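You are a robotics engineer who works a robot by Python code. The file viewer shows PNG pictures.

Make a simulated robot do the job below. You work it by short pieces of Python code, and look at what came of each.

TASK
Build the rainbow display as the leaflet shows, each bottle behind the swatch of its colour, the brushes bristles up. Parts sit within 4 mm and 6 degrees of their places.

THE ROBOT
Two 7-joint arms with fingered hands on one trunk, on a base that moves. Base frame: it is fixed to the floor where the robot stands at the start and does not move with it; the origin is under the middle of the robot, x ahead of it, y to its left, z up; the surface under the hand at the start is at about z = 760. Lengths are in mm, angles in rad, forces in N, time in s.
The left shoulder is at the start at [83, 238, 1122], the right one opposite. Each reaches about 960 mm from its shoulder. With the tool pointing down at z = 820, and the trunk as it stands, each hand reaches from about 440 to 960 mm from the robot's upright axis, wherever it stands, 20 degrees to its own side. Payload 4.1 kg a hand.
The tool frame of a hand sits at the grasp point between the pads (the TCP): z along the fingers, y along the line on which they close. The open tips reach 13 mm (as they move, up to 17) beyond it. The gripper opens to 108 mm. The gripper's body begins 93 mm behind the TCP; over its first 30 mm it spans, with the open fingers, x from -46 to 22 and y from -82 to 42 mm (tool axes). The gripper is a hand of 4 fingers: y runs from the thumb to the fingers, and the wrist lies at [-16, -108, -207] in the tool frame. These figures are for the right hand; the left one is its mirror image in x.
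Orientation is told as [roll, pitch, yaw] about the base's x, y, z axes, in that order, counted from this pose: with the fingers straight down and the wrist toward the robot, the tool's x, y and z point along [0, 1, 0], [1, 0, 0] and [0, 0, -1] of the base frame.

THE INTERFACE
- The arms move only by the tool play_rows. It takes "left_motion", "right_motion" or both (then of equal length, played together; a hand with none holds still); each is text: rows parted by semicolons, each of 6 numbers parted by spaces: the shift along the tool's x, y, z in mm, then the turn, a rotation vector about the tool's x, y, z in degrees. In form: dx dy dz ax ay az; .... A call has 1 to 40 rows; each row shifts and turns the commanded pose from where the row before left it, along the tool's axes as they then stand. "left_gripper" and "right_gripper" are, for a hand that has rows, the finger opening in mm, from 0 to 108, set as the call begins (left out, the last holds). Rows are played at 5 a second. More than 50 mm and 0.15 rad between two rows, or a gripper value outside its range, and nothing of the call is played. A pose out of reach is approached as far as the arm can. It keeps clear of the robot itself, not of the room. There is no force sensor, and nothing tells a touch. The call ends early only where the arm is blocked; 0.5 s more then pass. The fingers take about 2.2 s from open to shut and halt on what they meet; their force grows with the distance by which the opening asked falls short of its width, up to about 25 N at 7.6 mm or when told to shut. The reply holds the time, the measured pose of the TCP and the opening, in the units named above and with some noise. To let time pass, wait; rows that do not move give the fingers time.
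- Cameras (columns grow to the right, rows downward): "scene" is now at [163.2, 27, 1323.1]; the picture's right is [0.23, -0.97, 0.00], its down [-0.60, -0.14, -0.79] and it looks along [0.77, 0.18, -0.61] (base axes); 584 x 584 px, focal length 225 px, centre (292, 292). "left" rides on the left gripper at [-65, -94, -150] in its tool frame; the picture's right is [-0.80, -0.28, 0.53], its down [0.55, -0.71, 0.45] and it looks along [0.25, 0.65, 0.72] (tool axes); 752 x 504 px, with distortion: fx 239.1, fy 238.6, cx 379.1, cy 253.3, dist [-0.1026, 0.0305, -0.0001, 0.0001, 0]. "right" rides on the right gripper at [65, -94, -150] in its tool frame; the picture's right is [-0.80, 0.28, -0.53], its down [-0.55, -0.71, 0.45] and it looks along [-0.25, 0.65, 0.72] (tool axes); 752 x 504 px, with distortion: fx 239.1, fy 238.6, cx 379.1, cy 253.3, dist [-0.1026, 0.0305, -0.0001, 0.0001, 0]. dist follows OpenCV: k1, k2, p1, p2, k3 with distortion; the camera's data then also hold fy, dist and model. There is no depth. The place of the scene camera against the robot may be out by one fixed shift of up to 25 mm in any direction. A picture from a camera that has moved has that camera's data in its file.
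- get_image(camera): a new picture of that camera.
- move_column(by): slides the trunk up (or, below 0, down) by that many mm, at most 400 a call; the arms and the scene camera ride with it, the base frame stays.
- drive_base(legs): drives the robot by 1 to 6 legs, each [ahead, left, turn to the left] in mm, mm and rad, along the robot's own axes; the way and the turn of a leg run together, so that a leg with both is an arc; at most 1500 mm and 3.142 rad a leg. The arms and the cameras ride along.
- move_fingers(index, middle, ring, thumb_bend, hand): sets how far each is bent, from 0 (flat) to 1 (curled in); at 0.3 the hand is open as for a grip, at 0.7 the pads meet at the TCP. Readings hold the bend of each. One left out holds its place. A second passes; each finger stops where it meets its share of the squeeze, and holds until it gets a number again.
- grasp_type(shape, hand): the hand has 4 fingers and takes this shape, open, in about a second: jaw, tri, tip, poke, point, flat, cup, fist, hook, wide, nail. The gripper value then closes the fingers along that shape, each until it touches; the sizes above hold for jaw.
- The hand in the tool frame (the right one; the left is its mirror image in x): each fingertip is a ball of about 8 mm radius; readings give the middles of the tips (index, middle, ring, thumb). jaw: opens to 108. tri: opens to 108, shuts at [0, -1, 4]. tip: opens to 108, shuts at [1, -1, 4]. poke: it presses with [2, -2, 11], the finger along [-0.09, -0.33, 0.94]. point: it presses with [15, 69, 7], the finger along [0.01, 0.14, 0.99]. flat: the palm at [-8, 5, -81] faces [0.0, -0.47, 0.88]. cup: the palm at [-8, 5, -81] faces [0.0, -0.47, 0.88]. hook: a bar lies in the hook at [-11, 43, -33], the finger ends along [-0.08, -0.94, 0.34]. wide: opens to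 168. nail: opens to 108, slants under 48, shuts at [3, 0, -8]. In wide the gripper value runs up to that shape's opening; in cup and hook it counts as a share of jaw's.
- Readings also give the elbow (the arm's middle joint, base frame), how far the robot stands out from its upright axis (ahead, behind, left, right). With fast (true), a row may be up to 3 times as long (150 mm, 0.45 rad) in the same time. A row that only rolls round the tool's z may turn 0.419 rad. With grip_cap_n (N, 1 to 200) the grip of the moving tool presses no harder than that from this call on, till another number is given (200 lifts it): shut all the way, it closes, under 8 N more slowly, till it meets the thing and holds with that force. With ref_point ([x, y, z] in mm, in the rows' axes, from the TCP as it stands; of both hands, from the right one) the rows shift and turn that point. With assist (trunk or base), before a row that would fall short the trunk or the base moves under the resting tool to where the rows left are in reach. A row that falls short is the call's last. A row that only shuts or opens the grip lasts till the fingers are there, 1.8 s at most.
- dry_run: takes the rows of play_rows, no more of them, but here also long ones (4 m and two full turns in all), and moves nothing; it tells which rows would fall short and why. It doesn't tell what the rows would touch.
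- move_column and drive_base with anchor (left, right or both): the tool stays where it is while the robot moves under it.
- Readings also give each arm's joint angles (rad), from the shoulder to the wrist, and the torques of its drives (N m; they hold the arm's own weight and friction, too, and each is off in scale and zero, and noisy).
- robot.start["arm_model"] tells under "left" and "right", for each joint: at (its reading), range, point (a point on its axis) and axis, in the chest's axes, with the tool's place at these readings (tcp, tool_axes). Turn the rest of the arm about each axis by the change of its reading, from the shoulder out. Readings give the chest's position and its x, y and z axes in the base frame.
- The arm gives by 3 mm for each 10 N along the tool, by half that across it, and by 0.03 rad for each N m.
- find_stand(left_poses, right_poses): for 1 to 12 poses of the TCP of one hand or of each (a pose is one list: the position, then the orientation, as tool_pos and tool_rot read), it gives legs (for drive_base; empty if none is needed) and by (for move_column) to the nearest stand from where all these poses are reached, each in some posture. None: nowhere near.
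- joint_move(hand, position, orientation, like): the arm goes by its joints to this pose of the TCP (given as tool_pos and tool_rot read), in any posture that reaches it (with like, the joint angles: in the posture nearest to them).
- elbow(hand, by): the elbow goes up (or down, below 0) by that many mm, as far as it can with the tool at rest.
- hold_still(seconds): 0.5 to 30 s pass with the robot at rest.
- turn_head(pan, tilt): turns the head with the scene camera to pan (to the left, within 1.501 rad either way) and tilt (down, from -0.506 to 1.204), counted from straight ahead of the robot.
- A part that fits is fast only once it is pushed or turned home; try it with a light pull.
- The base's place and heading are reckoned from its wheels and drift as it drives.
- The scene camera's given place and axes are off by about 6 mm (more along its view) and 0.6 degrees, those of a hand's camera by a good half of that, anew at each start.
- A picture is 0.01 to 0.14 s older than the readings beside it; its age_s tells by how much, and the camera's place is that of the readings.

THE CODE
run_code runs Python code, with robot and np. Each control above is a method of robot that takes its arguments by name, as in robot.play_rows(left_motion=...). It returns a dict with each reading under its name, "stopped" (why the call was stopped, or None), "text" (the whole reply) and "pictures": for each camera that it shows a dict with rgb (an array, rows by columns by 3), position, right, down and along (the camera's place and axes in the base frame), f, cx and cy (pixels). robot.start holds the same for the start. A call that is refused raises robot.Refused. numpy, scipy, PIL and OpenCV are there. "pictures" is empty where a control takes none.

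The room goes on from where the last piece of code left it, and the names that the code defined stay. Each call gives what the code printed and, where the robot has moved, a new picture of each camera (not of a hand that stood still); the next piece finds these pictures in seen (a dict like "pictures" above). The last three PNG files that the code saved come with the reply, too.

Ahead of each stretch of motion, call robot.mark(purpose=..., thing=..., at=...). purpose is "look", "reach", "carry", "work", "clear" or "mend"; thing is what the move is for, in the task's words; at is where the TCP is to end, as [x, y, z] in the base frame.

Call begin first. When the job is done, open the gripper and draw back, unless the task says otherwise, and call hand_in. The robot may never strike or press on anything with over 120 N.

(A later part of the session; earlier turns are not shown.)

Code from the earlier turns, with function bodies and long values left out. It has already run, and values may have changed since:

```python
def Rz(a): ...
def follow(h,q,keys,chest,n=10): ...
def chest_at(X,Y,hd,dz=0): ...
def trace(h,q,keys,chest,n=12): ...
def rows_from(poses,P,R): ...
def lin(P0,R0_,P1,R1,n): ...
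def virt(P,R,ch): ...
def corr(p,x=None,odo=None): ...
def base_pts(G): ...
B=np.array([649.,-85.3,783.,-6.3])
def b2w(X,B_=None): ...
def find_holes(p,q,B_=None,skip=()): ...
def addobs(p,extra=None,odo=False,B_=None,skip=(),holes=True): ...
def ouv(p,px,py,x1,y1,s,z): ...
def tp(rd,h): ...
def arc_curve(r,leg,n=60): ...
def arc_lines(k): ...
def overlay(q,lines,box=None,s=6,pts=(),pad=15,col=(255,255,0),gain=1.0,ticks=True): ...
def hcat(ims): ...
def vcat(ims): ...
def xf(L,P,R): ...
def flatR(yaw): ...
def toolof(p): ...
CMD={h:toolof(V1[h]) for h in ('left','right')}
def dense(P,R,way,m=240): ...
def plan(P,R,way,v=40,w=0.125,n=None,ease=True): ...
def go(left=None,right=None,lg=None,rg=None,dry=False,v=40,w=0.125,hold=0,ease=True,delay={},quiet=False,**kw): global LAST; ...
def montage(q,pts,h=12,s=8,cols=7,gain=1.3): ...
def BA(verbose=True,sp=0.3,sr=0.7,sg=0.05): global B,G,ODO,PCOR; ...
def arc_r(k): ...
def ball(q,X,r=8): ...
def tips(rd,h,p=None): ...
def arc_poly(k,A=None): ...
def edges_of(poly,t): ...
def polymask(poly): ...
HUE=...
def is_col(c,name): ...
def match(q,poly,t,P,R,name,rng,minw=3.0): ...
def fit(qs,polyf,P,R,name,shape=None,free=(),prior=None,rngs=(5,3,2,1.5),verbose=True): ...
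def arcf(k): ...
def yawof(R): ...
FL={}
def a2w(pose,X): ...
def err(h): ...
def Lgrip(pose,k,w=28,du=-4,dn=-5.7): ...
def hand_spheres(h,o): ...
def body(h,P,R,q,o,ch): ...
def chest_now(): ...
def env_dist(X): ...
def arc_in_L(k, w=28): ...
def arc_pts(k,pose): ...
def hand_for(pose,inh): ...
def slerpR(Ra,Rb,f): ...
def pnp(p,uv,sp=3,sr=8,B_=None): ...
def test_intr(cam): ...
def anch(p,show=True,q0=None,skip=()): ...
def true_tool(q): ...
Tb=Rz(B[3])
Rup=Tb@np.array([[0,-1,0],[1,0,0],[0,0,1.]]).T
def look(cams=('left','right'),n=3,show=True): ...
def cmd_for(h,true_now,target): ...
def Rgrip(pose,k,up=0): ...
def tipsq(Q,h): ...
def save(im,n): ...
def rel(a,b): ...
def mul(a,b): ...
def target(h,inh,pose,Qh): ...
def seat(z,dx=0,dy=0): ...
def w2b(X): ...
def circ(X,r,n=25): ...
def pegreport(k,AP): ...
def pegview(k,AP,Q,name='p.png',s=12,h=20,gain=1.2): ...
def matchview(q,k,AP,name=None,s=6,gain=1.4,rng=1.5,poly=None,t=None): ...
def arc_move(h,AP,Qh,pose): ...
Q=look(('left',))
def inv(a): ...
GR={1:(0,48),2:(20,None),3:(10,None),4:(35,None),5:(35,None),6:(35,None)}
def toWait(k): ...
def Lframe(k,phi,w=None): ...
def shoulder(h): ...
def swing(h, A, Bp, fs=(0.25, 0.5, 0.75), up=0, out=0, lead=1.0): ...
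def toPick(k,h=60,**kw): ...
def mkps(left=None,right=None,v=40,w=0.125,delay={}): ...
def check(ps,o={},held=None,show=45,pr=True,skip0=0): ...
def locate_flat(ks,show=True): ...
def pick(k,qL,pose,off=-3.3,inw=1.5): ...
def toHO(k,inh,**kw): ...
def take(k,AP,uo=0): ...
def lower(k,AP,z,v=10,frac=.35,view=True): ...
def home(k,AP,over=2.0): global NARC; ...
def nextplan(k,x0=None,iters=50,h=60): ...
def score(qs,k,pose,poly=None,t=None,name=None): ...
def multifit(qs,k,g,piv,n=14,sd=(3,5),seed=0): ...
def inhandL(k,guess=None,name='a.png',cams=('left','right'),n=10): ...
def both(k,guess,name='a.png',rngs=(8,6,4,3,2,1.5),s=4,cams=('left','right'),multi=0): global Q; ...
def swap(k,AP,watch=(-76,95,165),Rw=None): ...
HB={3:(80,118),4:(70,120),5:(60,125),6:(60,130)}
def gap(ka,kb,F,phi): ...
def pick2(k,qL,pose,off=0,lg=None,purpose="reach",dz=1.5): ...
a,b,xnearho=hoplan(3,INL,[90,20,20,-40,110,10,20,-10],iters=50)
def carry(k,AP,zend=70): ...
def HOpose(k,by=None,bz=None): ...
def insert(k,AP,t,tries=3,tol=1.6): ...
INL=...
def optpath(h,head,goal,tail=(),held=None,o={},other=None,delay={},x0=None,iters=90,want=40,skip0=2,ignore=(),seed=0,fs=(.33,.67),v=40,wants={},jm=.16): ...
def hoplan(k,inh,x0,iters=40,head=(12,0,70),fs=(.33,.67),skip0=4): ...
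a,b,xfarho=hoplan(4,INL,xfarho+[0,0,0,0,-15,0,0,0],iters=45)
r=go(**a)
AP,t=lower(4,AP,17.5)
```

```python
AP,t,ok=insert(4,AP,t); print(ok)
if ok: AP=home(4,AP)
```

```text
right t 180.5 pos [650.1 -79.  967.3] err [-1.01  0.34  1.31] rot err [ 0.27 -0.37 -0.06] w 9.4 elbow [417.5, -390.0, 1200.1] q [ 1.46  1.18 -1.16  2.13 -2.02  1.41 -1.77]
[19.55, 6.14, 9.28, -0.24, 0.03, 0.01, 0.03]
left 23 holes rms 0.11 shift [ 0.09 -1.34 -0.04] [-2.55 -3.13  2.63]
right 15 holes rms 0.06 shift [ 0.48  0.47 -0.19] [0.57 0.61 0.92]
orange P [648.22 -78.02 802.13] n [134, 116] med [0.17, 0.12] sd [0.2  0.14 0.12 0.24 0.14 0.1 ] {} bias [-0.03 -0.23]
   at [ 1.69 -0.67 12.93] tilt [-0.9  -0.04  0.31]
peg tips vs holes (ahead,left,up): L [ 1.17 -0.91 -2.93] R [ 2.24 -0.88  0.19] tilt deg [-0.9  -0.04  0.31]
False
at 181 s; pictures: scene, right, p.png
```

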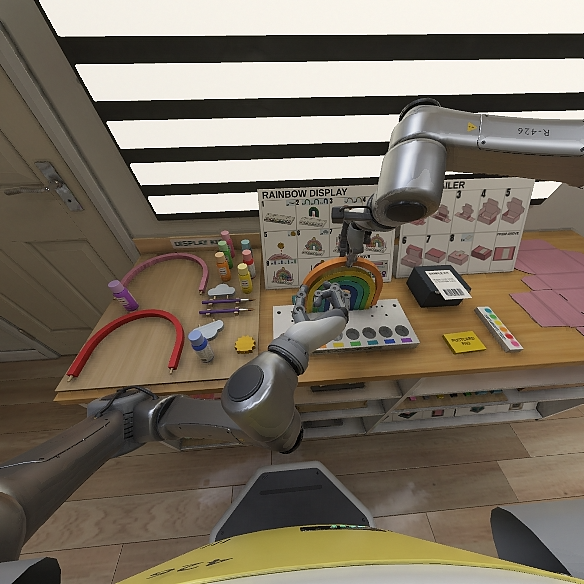

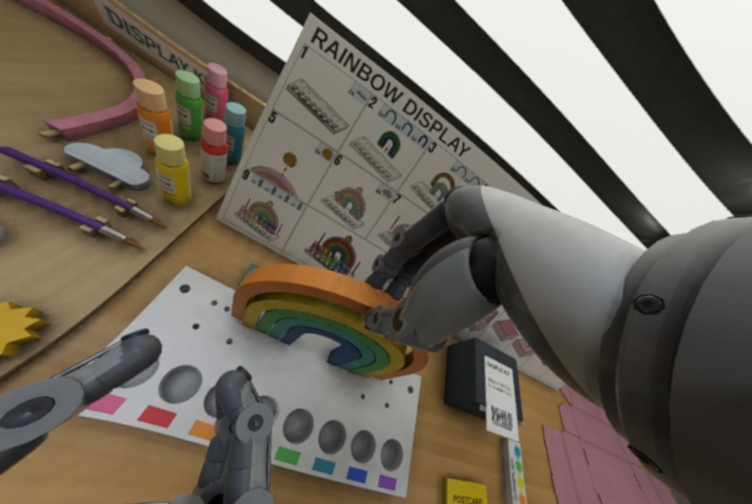

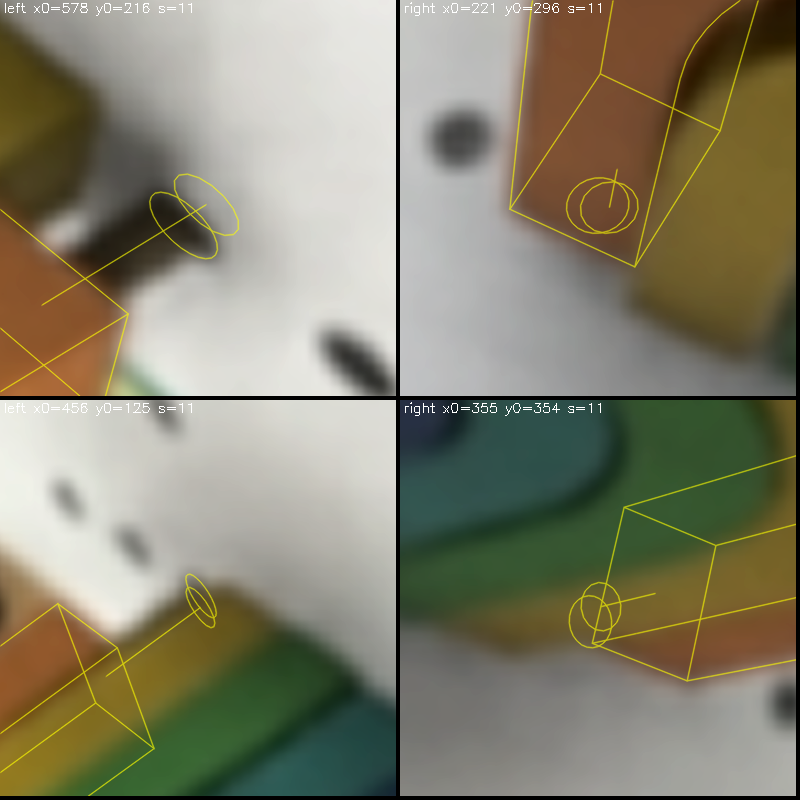

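```python
P,R=CMD['right']; d=Tb@[-2.2,0.2,0]
robot.mark(purpose="mend",thing="orange arc",at=Rgrip(seat(0),4)[0].tolist())
r=go(right=[(P+d*.3+[0,0,2.0],R),(P+d+[0,0,2.2],R),(P+d+[0,0,-2],R)],v=1.6,ease=False); print(r['right_joint torques'])
AP=both(4,AP,None,rngs=(4,3,2,1.5)); t=pegreport(4,AP)
if max(t[0][2],t[1][2])<-2:
    robot.mark(purpose="work",thing="orange arc",at=Rgrip(seat(0),4)[0].tolist()); AP=home(4,AP)
else: pegview(4,AP,Q,h=18,s=11)
```

```text
right t 182.0 pos [649.1 -78.3 964.6] err [0.15 0.59 0.61] rot err [ 0.27 -0.37 -0.06] w 9.3 elbow [419.2, -390.0, 1197.7] q [ 1.45  1.18 -1.17  2.14 -2.03  1.41 -1.76]
[22.42, 5.99, 10.26, -0.03, -0.12, -0.43, 0.11]
left 21 holes rms 0.11 shift [ 0.06 -1.31 -0.09] [-2.55 -3.44  2.61]
right 16 holes rms 0.07 shift [-0.66  0.37 -0.04] [ 0.46 -0.38  2.02]
orange P [646.83 -76.94 798.1 ] n [133, 113] med [0.14, 0.13] sd [0.19 0.12 0.11 0.17 0.13 0.1 ] {} bias [-0.1  -0.25]
   at [0.2  0.25 8.9 ] tilt [-0.26 -0.35  0.17]
peg tips vs holes (ahead,left,up): L [-0.01  0.18 -5.85] R [ 0.57  0.19 -4.95] tilt deg [-0.26 -0.35  0.17]
right t 183.1 pos [647.3 -80.  956.2] err [-1.65 -1.11  2.71] rot err [ 0.24 -0.54 -0.  ] w 9.6 elbow [417.5, -390.0, 1189.8] q [ 1.44  1.18 -1.17  2.14 -2.05  1.41 -1.75]
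[18.51, 4.67, 8.45, 0.65, 0.84, -0.66, 0.02]
left 21 holes rms 0.12 shift [ 0.09 -1.34 -0.08] [-2.58 -3.4   2.69]
right 16 holes rms 0.07 shift [ 0.46  0.89 -0.71] [1.68 1.12 2.3 ]
orange P [646.18 -76.68 789.77] n [117, 108] med [0.16, 0.18] sd [0.21 0.12 0.13 0.16 0.17 0.1 ] {} bias [-0.1   0.03]
   at [-0.49  0.43  0.57] tilt [-0.08 -0.27  0.01]
peg tips vs holes (ahead,left,up): L [ -0.44   0.41 -13.87] R [ -0.4    0.41 -13.58] tilt deg [-0.08 -0.27  0.01]
left 20 holes rms 0.12 shift [ 0.01 -1.33 -0.09] [-2.71 -3.48  2.81]
right 15 holes rms 0.06 shift [ 0.42  0.53 -0.92] [1.87 0.12 2.26]
orange P [646.15 -76.69 789.83] n [119, 104] med [0.14, 0.17] sd [0.21 0.13 0.13 0.16 0.16 0.1 ] {} bias [-0.13  0.04]
   at [-0.51  0.42  0.64] tilt [-0.09 -0.16  0.  ]
peg tips vs holes (ahead,left,up): L [ -0.48   0.4  -13.81] R [ -0.47   0.4  -13.52] tilt deg [-0.09 -0.16  0.  ]
at 185 s; pictures: scene, right, a.png
```

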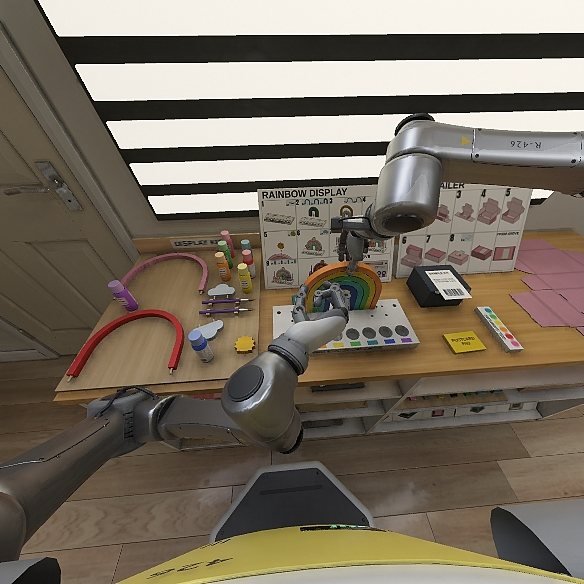

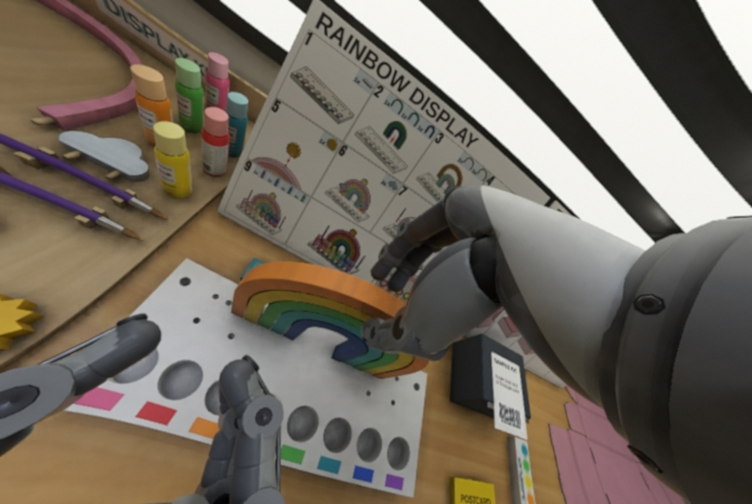

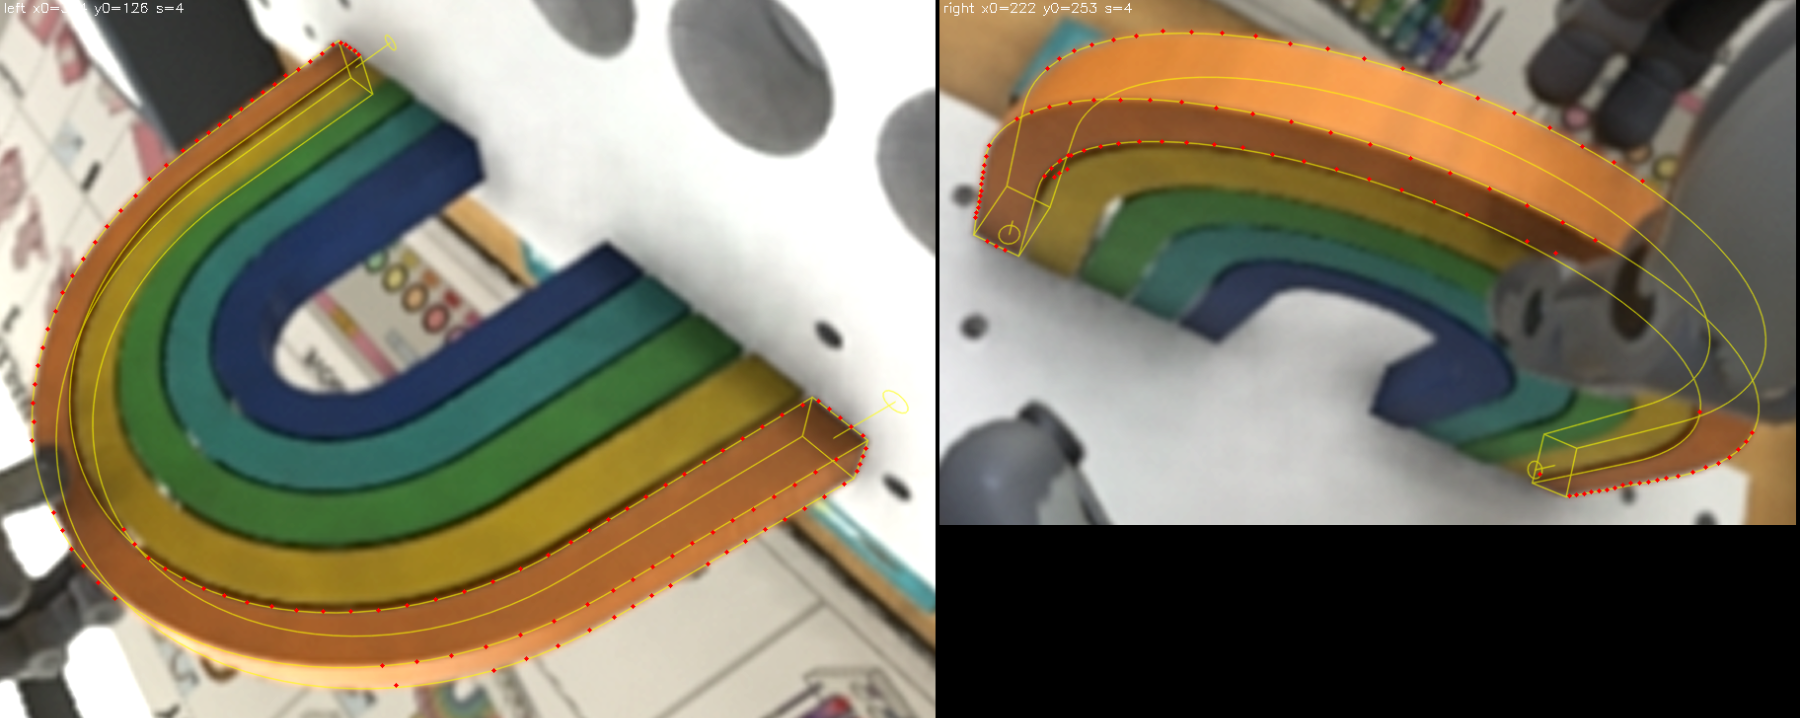

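```python
a,b,xnear=nextplan(5,[120,20,30,0,80,40,0,60],iters=45)
```

```text
x [113.0, -5.0, 23.0, -7.0, 127.0, 31.0, -26.0, 18.0] cost 61.4
21 clear: {'left-blue': (41, 5, 30), 'left-yellow': (41, 11, 0), 'left-table': (28, 3, 32), 'left-rainbow': (43, 4, 1), 'right-rainbow': (22, 2, 15)} {'left': (0.17, 'j', 4, 'row', 8), 'right': (0.37, 'j', 6, 'row', 17)} {'left': [0.35, 1.04, -0.26, 2.2, 1.17, -1.28, 0.08], 'right': [1.98, 0.83, -1.2, 1.81, -1.65, 1.63, -1.72]}
21 rows: every row is in reach
at 185 s; pictures: scene
```

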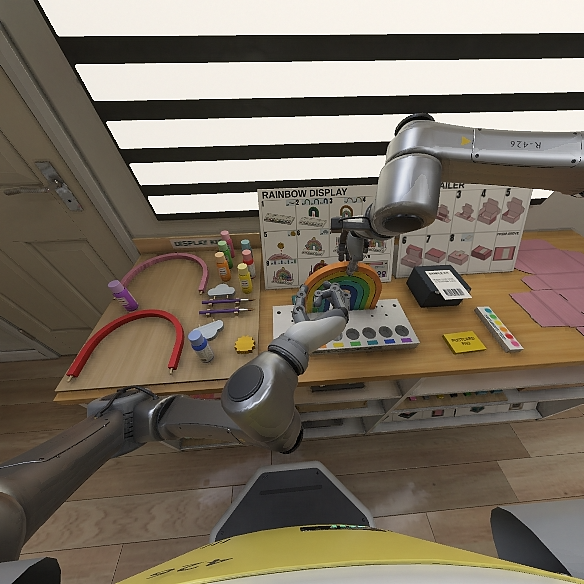

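```python
robot.mark(purpose="reach",thing="red arc",at=mul(FL[5],Lframe(5,*GR[5]))[0].tolist())
r=go(**a,lg=27); print(r['left_fingertips'])
qL,F=locate_flat([5])
if np.linalg.norm(F[5][0]-FL[5][0])<5:
    F[5][0][2]=max(F[5][0][2],777.0)
    ok=pick2(5,qL,F[5],off=0,dz=1.0)
    if ok: INL=inhandL(5,name='b.png')
```

```text
left t 190.0 pos [703.1 389.4 848.6] err [-1.58 -1.31  2.1 ] rot err [-0.14 -0.28  0.19] w 29.2 elbow [381.9, 672.4, 933.5] q [ 0.34  1.   -0.23  2.22  1.15 -1.33  0.09]
right t 190.0 pos [ 629.1   88.1 1154. ] err [ 0.47  0.11 -0.5 ] rot err [ 0.16 -0.13 -0.16] w 33.1 elbow [492.5, -244.1, 1311.8] q [ 1.9   0.81 -1.06  1.84 -1.71  1.74 -1.72]
[[-9.9, 21.5, 4.0], [10.1, 22.0, 3.7], [26.9, -8.2, -60.0], [0.7, -21.6, 3.1]]
red P [569.45 478.83 779.15] n [120] med [0.08] sd [0.33 0.27 0.89 0.48 0.75 0.26] {} bias [0.]
    moved [-0.92 -2.5   0.15] -6.501059798856032
left t 191.8 pos [708.  387.1 785.6] err [ 0.22 -1.25  1.06] rot err [ 0.13 -0.04  0.29] w 29.2 elbow [367.3, 659.9, 902.5] q [ 0.28  0.93 -0.3   2.15  1.04 -1.26  0.02]
[[-9.9, 21.5, 4.0], [10.1, 22.0, 3.7], [26.9, -8.2, -60.0], [0.7, -21.6, 3.1]] [13.3, 12.41, 9.1, 4.77, -0.86, 0.86, 0.02]
TCP n -6.447564663587627
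left t 193.5 pos [708.1 387.  785.9] err [ 0.32 -1.35  1.36] rot err [ 0.09 -0.08  0.29] w 10.1 elbow [367.3, 659.9, 902.5] q [ 0.28  0.93 -0.3   2.15  1.04 -1.26  0.02]
[[-9.7, 11.7, 4.3], [9.3, 11.8, 2.6], [27.1, -7.3, -65.0], [0.2, -12.6, 1.3]] [13.77, 12.09, 9.44, 5.6, -0.97, 0.88, 0.08]
left t 195.0 pos [712.6 384.1 841.8] err [ 0.82 -0.25  2.26] rot err [ 0.05 -0.04  0.29] w 9.8 elbow [389.8, 665.0, 929.1] q [ 0.36  0.98 -0.26  2.19  1.13 -1.34  0.09]
[[-8.0, 11.7, 4.4], [10.1, 12.2, 4.0], [27.4, -4.8, -70.5], [0.2, -12.6, 1.3]] [14.2, 12.88, 9.0, 3.87, -0.84, 0.93, -0.02]
score 120
red P [570.11 473.04 831.8 ] n [128] med [0.1] sd [0.32 0.23 0.68 0.31 0.59 0.24] {} bias [-0.01]
TCP in arc [ 76.48  -7.51 147.54] radial 0.12184405491869654 turn [-1.71 -1.53 -1.75]
at 195 s; pictures: scene, right, left, a.png, b.png
```

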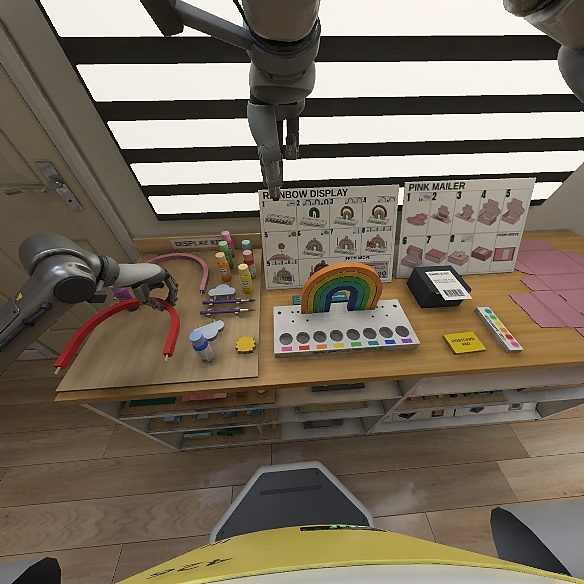

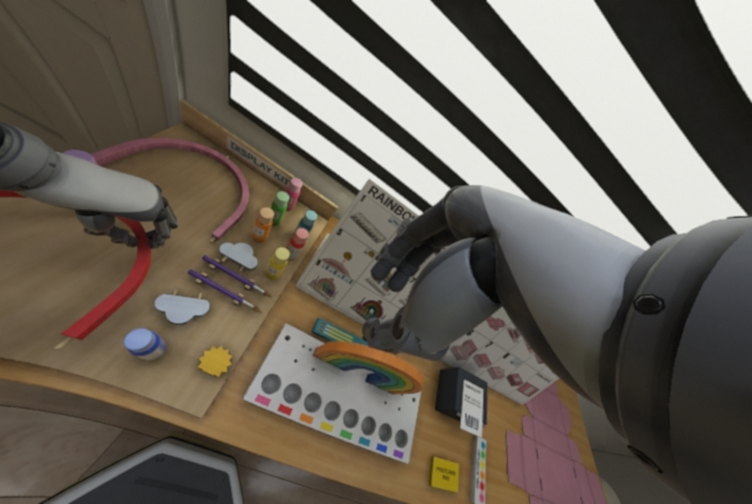

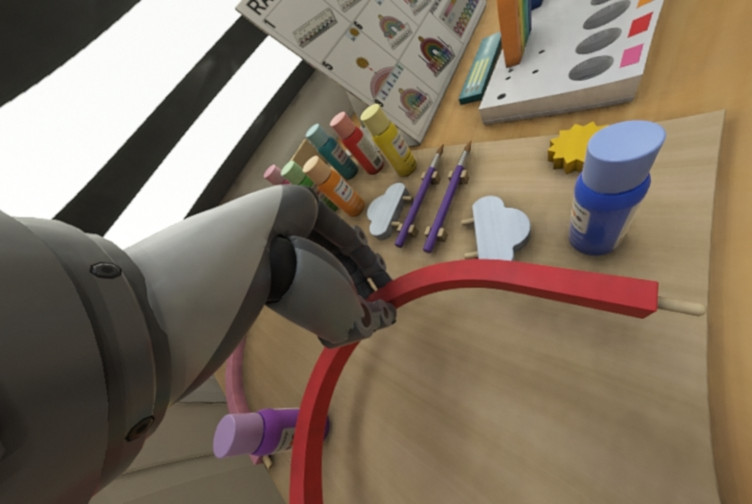

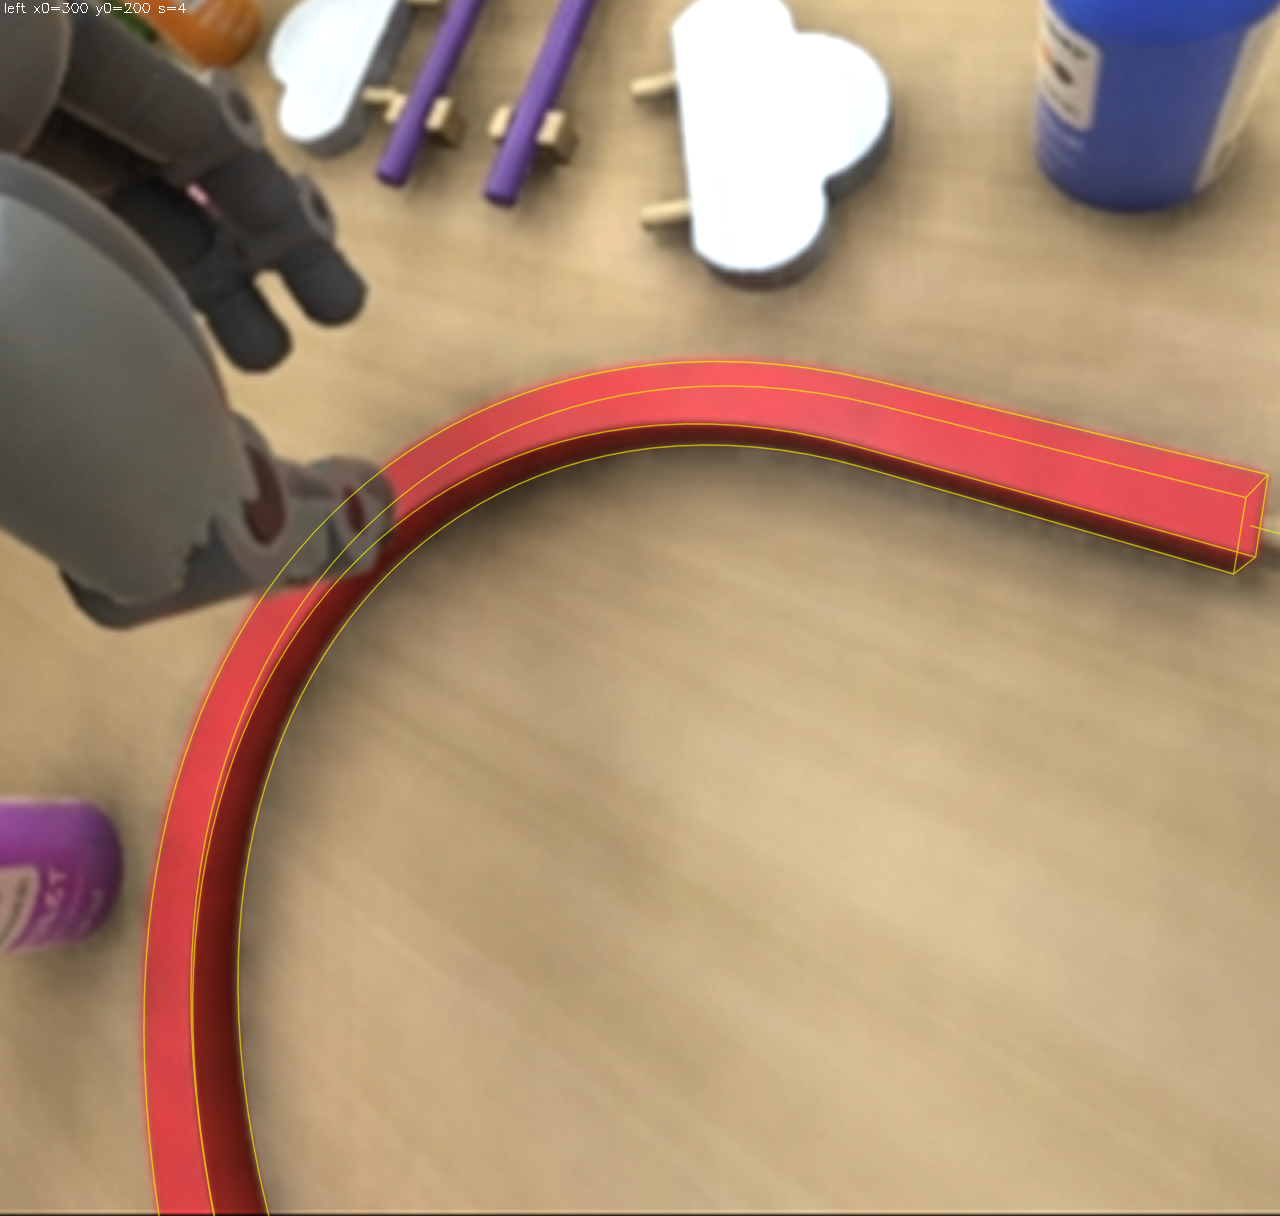

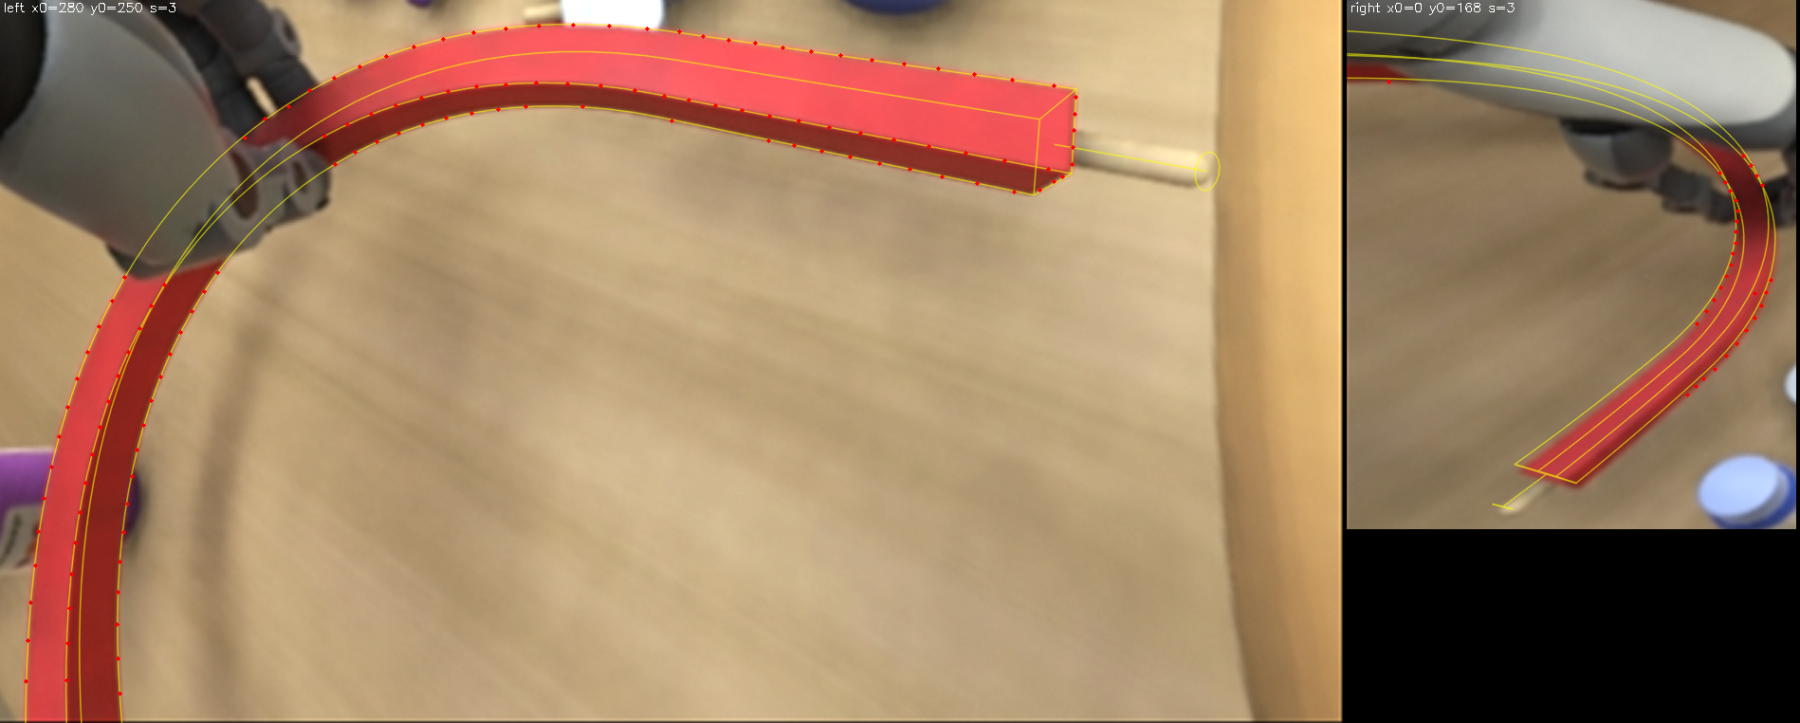

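```python
a,b,xnearho=hoplan(5,INL,xnearho,iters=50,head=(-5,0,70))
print(b)
import inspect
```

```text
x [153.0, 21.0, 19.0, -139.0, 111.0, 78.0, -54.0, -35.0] cost 77.4
22 clear: {'left-table': (44, 21, 31), 'held-rainbow': (14, 18, 249), 'held-hand': (39, 21, 15)} {'left': (0.16, 'j', 4, 'row', 14)} {'left': [0.47, 0.12, -1.03, 2.16, -1.11, -0.89, 0.25]}
22 rows: every row is in reach
22 clear: {'left-table': (44, 21, 31), 'held-purple': (23, 0, 212), 'held-rainbow': (14, 18, 249), 'held-hand': (39, 21, 15)} {'left': (0.16, 'j', 4, 'row', 14)} {'left': [0.47, 0.12, -1.03, 2.16, -1.11, -0.89, 0.25]}
{'left-purple': (167, 4, 16), 'left-blue': (57, 15, 29), 'left-orange': (97, 8, 5), 'left-green': (114, 7, 10), 'left-pink': (153, 7, 10), 'left-teal': (138, 8, 0), 'left-red': (112, 10, 0), 'left-yellow': (86, 12, 0), 'left-table': (44, 21, 31), 'left-base': (125, 21, 30), 'left-blackbox': (360, 21, 2), 'left-leaflet': (142, 11, 0), 'left-rainbow': (115, 18, 0), 'held-purple': (63, 4, 306), 'held-blue': (60, 17, 81), 'held-orange': (91, 8, 274), 'held-green': (113, 7, 277), 'held-pink': (156, 7, 280), 'held-teal': (139, 8, 272), 'held-red': (108, 10, 269), 'held-yellow': (65, 12, 263), 'held-table': (58, 14, 361), 'held-base': (50, 15, 336), 'held-blackbox': (284, 21, 246), 'held-leaflet': (140, 12, 267), 'held-rainbow': (14, 18, 249), 'held-hand': (39, 21, 15), 'hands': (51, 18, 1315)}
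at 195 s; pictures: scene
```

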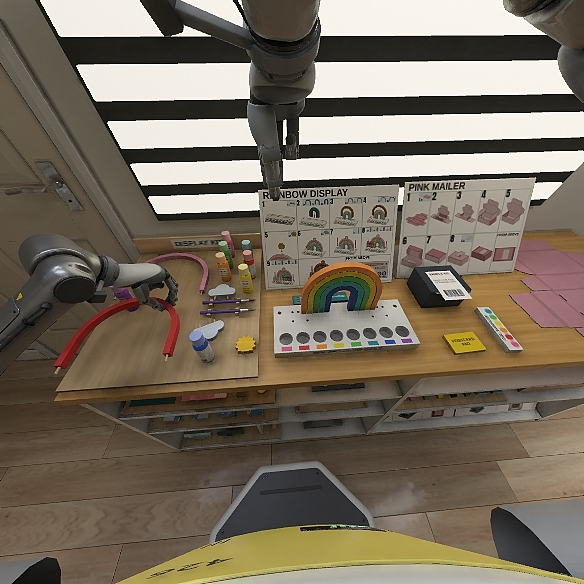

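```python
ps=mkps(**a)
for i,(P,R) in enumerate(ps['left']):
    Y=arc_pts(5,INL)@R.T+P
    d=env_dist(Y)['rainbow']; j=d.argmin()
    print(i,w2b(P).round(0),round(d.min()),w2b(Y[j]).round(0))
print(GR,HB)
```

```text
0 [  9. 466.  66.] 317 [-56. 419.  52.]
1 [  7. 465.  98.] 317 [-59. 419.  84.]
2 [ 15. 461. 135.] 315 [-57. 414. 120.]
3 [ 45. 446. 155.] 300 [-33. 397. 141.]
4 [ 78. 428. 170.] 284 [-18. 379. 156.]
5 [110. 408. 183.] 267 [-14. 358. 169.]
6 [138. 382. 193.] 245 [ -8. 332. 179.]
7 [133. 358. 190.] 216 [-11. 307. 161.]
8 [124. 348. 186.] 201 [-16. 297. 139.]
9 [113. 339. 183.] 188 [-19. 289. 118.]
10 [102. 331. 180.] 177 [-21. 280.  99.]
11 [ 91. 321. 177.] 166 [-21. 271.  82.]
12 [ 79. 308. 175.] 153 [-17. 259.  70.]
13 [ 65. 290. 176.] 135 [-13. 241.  64.]
14 [ 49. 265. 184.] 111 [-14. 217.  63.]
15 [ 32. 235. 197.] 81 [-15. 187.  69.]
16 [ 15. 203. 214.] 51 [-19. 156.  76.]
17 [ -1. 171. 232.] 25 [-22. 124.  85.]
18 [-17. 140. 250.] 14 [-22.  93. 119.]
19 [-31. 112. 266.] 16 [-24.  67. 146.]
20 [-40.  94. 277.] 19 [-27.  49. 157.]
21 [-45.  85. 283.] 20 [-28.  40. 146.]
{1: (0, 48), 2: (20, None), 3: (35, None), 4: (42, None), 5: (48, None), 6: (52, None)} {3: (80, 118), 4: (80, 125), 5: (85, 135), 6: (85, 145)}
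at 195 s; pictures: none, as the robot has not moved
```

```python
w=list(a['left']); w[2]=(w[2][0]+Rz(B[3])@[-14,0,4],w[2][1]); a2=dict(a,left=w)
b,mm=check(mkps(**a2),{},('left',arc_pts(5,INL)))
go(**a2,dry=True)
if b['held-rainbow'][0]>=16 and mm['left'][0]>.1:
    robot.mark(purpose="carry",thing="red arc",at=w[-1][0].tolist())
    r=go(**a2)
    AP=both(5,lambda Q: mul(true_tool(Q['left']),INL),multi=8,s=3)
```

```text
22 clear: {'left-table': (41, 21, 31), 'held-purple': (23, 0, 212), 'held-rainbow': (19, 19, 251), 'held-hand': (39, 21, 15)} {'left': (0.11, 'j', 4, 'row', 14)} {'left': [0.49, 0.14, -1.05, 2.16, -1.11, -0.92, 0.27]}
22 rows: every row is in reach
left t 200.7 pos [ 611.4   10.1 1073.7] err [-0.91 -2.79  1.96] rot err [-0.05  0.02  0.17] w 10.3 elbow [423.9, 365.8, 790.9] q [ 0.52  0.14 -1.07  2.16 -1.11 -0.96  0.26]
left only 0 holes
right 12 holes rms 0.06 shift [-0.03 -0.55 -0.43] [-0.31  0.81  0.64]
score 177
red P [621.86  78.3  922.1 ] n [108, 119] med [0.24, 0.15] sd [0.18 0.08 0.11 0.11 0.13 0.11] {} bias [0.06 0.08]
   at [-42.6  151.55 132.91] tilt [-2.42  0.9   2.52]
at 201 s; pictures: scene, left, a.png
```

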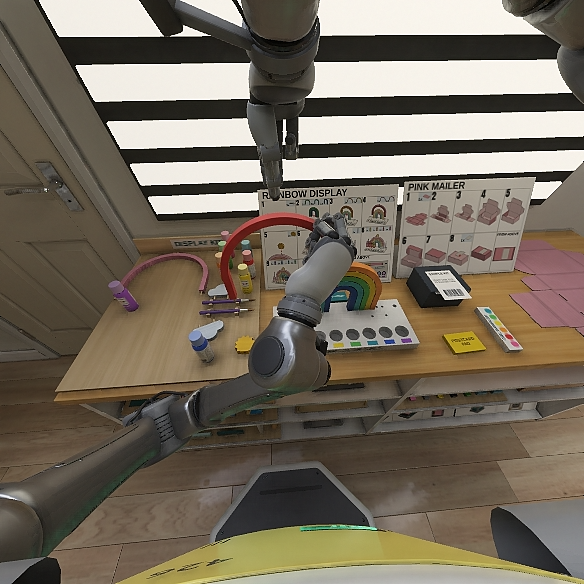

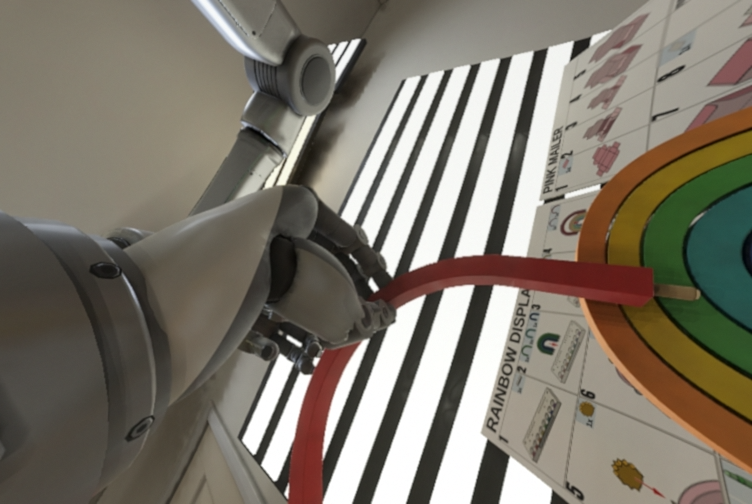

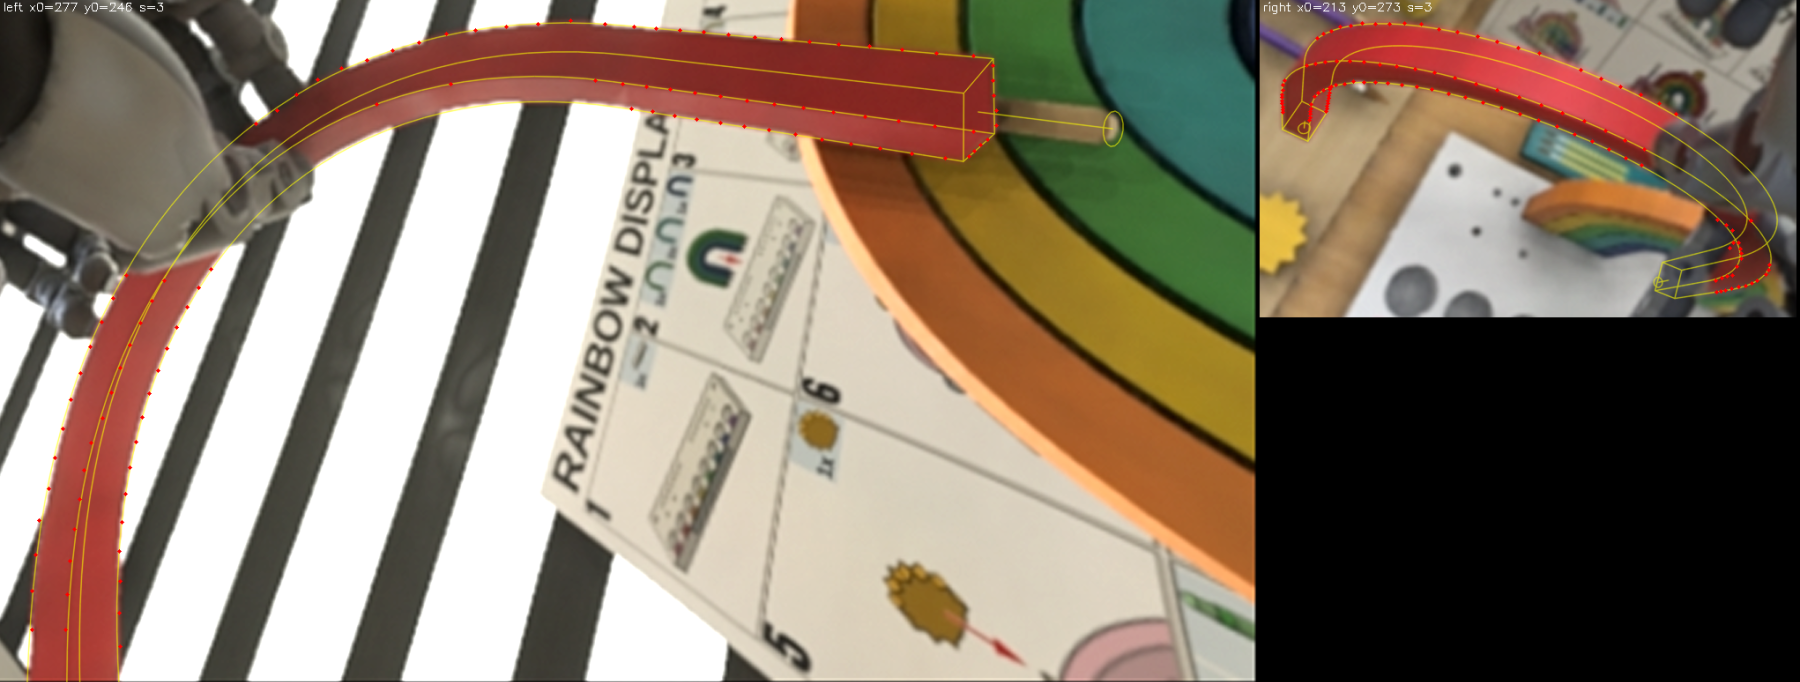

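```python
AP,t=take(5,AP)
if np.abs(t[[0,1,3],2]).max()<3.5:
    AP=swap(5,AP,watch=(-86,88,175))
```

```text
6 clear: {'hands': (33, 5, 1010)} {'right': (0.28, 'j', 6, 'row', 0)} {'right': [1.87, 0.79, -1.18, 1.88, -1.74, 1.65, -1.72]}
right t 203.1 pos [ 626.4   87.4 1103.5] err [-0.86 -0.07  0.47] rot err [ 0.13 -0.11 -0.06] w 33.1 elbow [504.7, -242.2, 1288.8] q [ 1.83  0.78 -1.11  1.9  -1.77  1.7  -1.71]
left only 0 holes
right 13 holes rms 0.05 shift [-0.65 -0.3  -0.97] [-1.47 -0.75  0.42]
red P [621.14  82.56 923.31] n [99, 117] med [0.24, 0.18] sd [0.18 0.08 0.09 0.13 0.12 0.11] {} bias [-0.05 -0.02]
   at [-43.81 155.69 134.11] tilt [-0.8   1.61  2.32]
tips about the top [[-12.2, 22.3, -2.1], [6.5, 23.0, -1.1], [22.9, -9.8, 62.5], [-0.3, -26.5, -0.8]]
right t 204.4 pos [ 626.8   87.3 1103.4] err [-0.46 -0.17  0.37] rot err [ 0.12 -0.22 -0.06] w 10.9 elbow [504.7, -242.2, 1288.8] q [ 1.83  0.78 -1.11  1.9  -1.77  1.7  -1.71]
[[9.0, 12.4, 4.6], [-9.1, 13.1, 4.5], [-27.3, -7.0, -63.1], [-0.1, -15.9, 3.4]]
10 clear: {'left-table': (22, 9, 32), 'held-rainbow': (22, 9, 251), 'held-hand': (23, 2, 0)} {'left': (0.18, 'j', 4, 'row', 9)} {'left': [0.6, 0.36, -1.37, 2.33, -0.72, -1.22, -0.4]}
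left t 208.4 pos [571.2  19.3 965.5] err [-0.19 -0.91  1.3 ] rot err [ 0.09 -0.2   0.34] w 28.9 elbow [460.5, 429.4, 820.1] q [ 0.61  0.34 -1.38  2.33 -0.73 -1.24 -0.41]
left 21 holes rms 0.12 shift [ 0.04  0.04 -0.11] [-1.94 -3.4   2.57]
right 13 holes rms 0.06 shift [-0.83 -0.09 -0.8 ] [-0.97 -0.42  0.28]
red P [616.18  84.27 924.33] n [72, 162] med [0.28, 0.15] sd [0.16 0.19 0.13 0.37 0.12 0.11] {} bias [0.15 0.03]
   at [-48.94 156.82 135.14] tilt [-0.4   2.19  3.57]
tips about the top [[-13.5, 13.8, -4.2], [8.8, 14.8, -2.0], [20.9, -4.4, 73.2], [-3.0, -13.3, -2.3]]
at 208 s; pictures: scene, right, left, a.png
```

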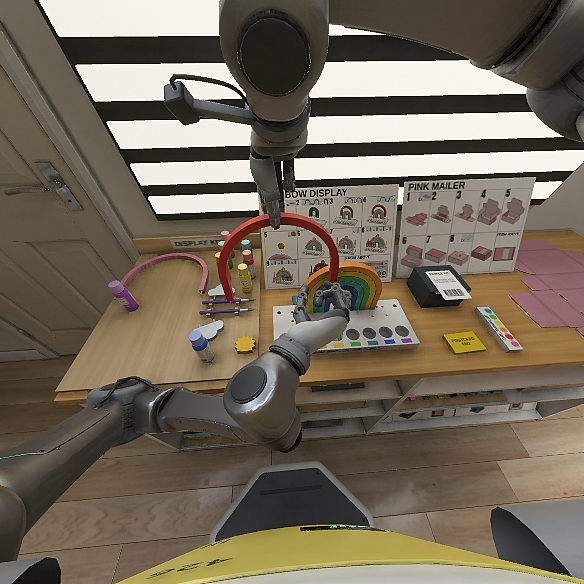

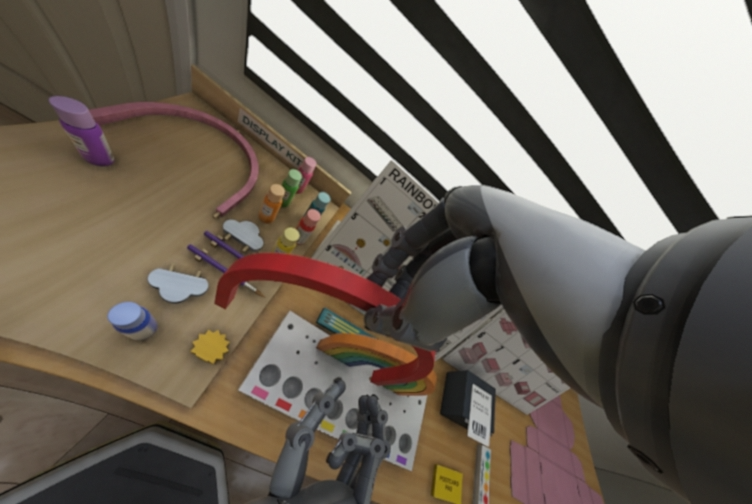

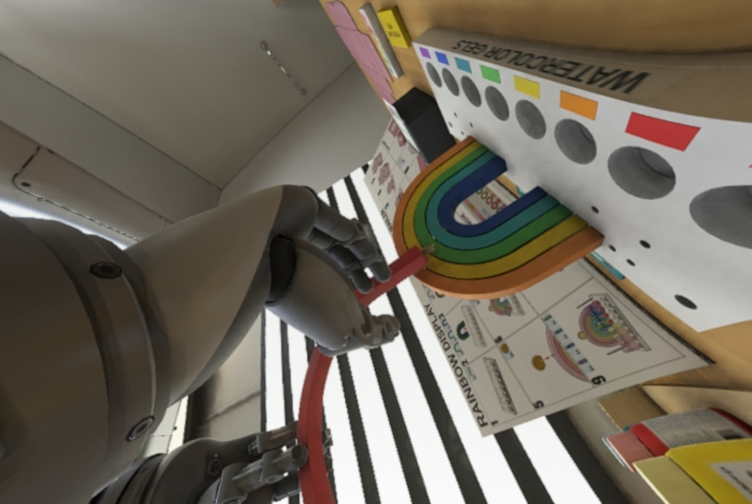

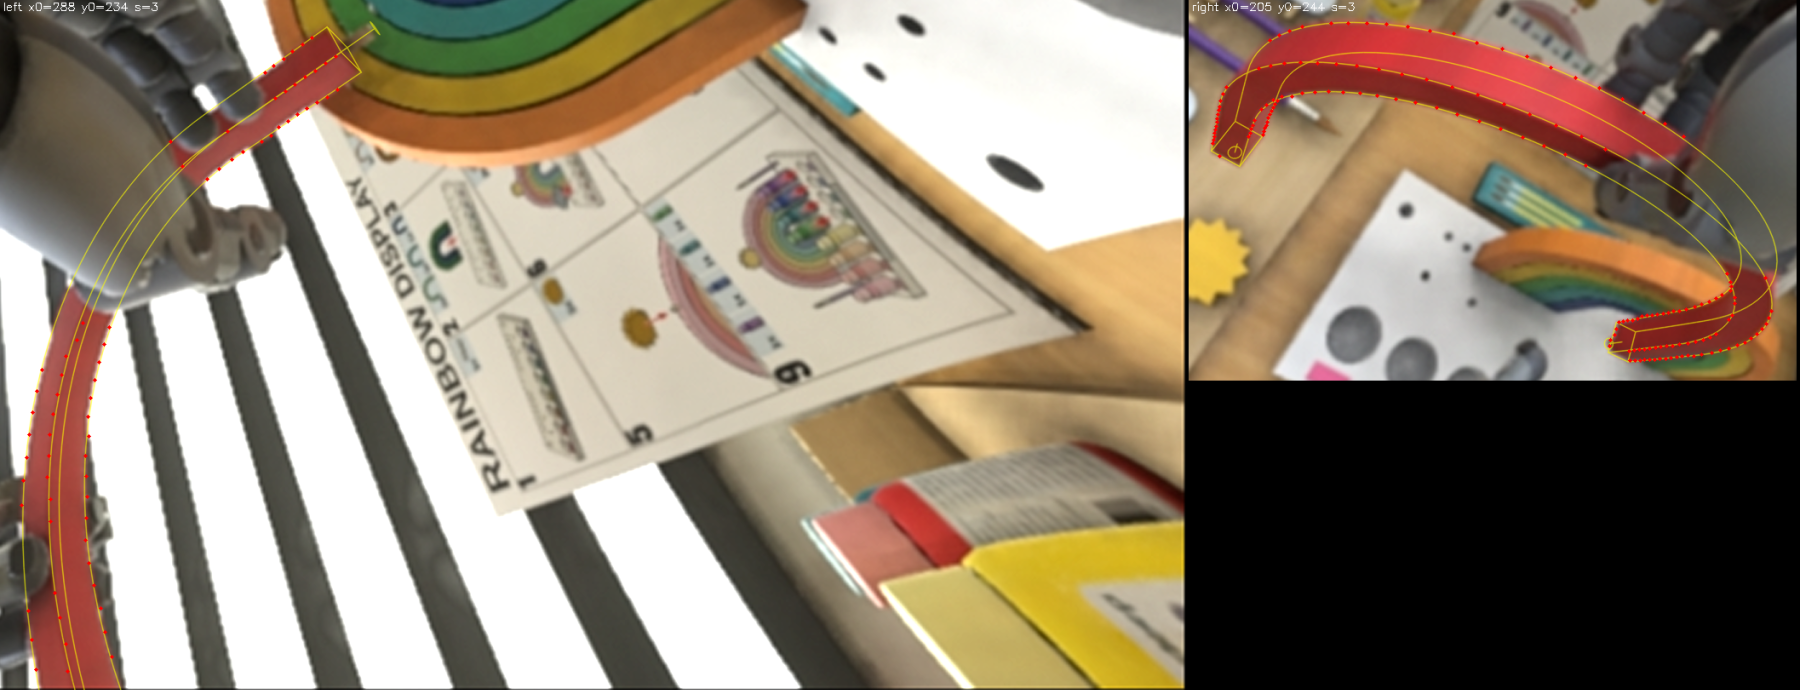

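```python
def carry_way(k,AP,zend=70):
    c=w2b(AP[0]); zin=max(100,61.5+.45*arc_r(k)+8); z0=c[2]
    pts=[((-36,c[1]*.5,z0+(zin-z0)*.3+3),.8),((-28,8,max(zin+6,z0*.5+zin*.5)),1),((-3,0,zin-4),1),((0,0,zin-22),1),((0,0,zend),1)]
    return [arc_move('right',AP,Q['right'],(b2w(p),slerpR(AP[1],Rup,f))) for p,f in pts]
way=carry_way(5,AP,80); inh=rel(true_tool(Q['right']),AP)
b,_=check(mkps(right=way,v=22),{'right':16},('right',arc_pts(5,inh)))
for i,(P,R) in enumerate(mkps(right=way,v=22)['right']):
    Y=arc_pts(5,inh)@R.T+P; d=env_dist(Y)['rainbow']; j=d.argmin(); print(i,round(d.min(),1),w2b(Y[j]).round(0))
if b['held-hand'][0]>15:
    AP=carry(5,AP,80)
```

```text
13 clear: {'held-rainbow': (3, 12, 81), 'held-hand': (37, 0, 0)} {'right': (0.32, 'j', 6, 'row', 0)} {'right': [1.67, 1.19, -1.22, 2.05, -1.85, 1.46, -1.88]}
0 22.1 [-30.  27. 165.]
1 21.0 [-29.  12. 164.]
2 19.5 [-27.  -8. 170.]
3 18.0 [-26. -28. 164.]
4 16.4 [-24. -48. 158.]
5 14.8 [-23. -68. 140.]
6 13.1 [-21. -74. 139.]
7 15.1 [-19. -93. 131.]
8 16.7 [ -16. -110.  111.]
9 11.9 [ -1. 111. 101.]
10 7.2 [ -8. 107.  98.]
11 4.0 [ -8. 107.  87.]
12 2.9 [ -8. 107.  81.]
13 clear: {'held-rainbow': (3, 12, 81), 'held-hand': (37, 0, 0)} {'right': (0.32, 'j', 6, 'row', 0)} {'right': [1.67, 1.19, -1.22, 2.05, -1.85, 1.46, -1.88]}
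right t 211.7 pos [ 649.   -75.2 1050.5] err [-1.99 -0.42  2.36] rot err [ 0.1  -0.15 -0.27] w 8.7 elbow [420.1, -376.2, 1243.1] q [ 1.6   1.18 -1.12  2.06 -1.87  1.52 -1.88]
left 20 holes rms 0.12 shift [-0.15 -0.78 -0.63] [-5.17 -2.42  2.05]
right 13 holes rms 0.06 shift [ 0.32 -0.2  -0.71] [0.48 0.8  1.54]
red P [646.55 -77.2  869.98] n [99, 156] med [0.15, 0.12] sd [0.12 0.1  0.15 0.14 0.11 0.07] {} bias [0.11 0.05]
   at [-0.05 -0.04 80.78] tilt [-0.34 -0.29 -1.22]
peg tips vs holes (ahead,left,up): L [ 2.47 -0.16 65.82] R [-2.43 -0.1  67.15] tilt deg [-0.34 -0.29 -1.22]
at 212 s; pictures: scene, right, a.png
```

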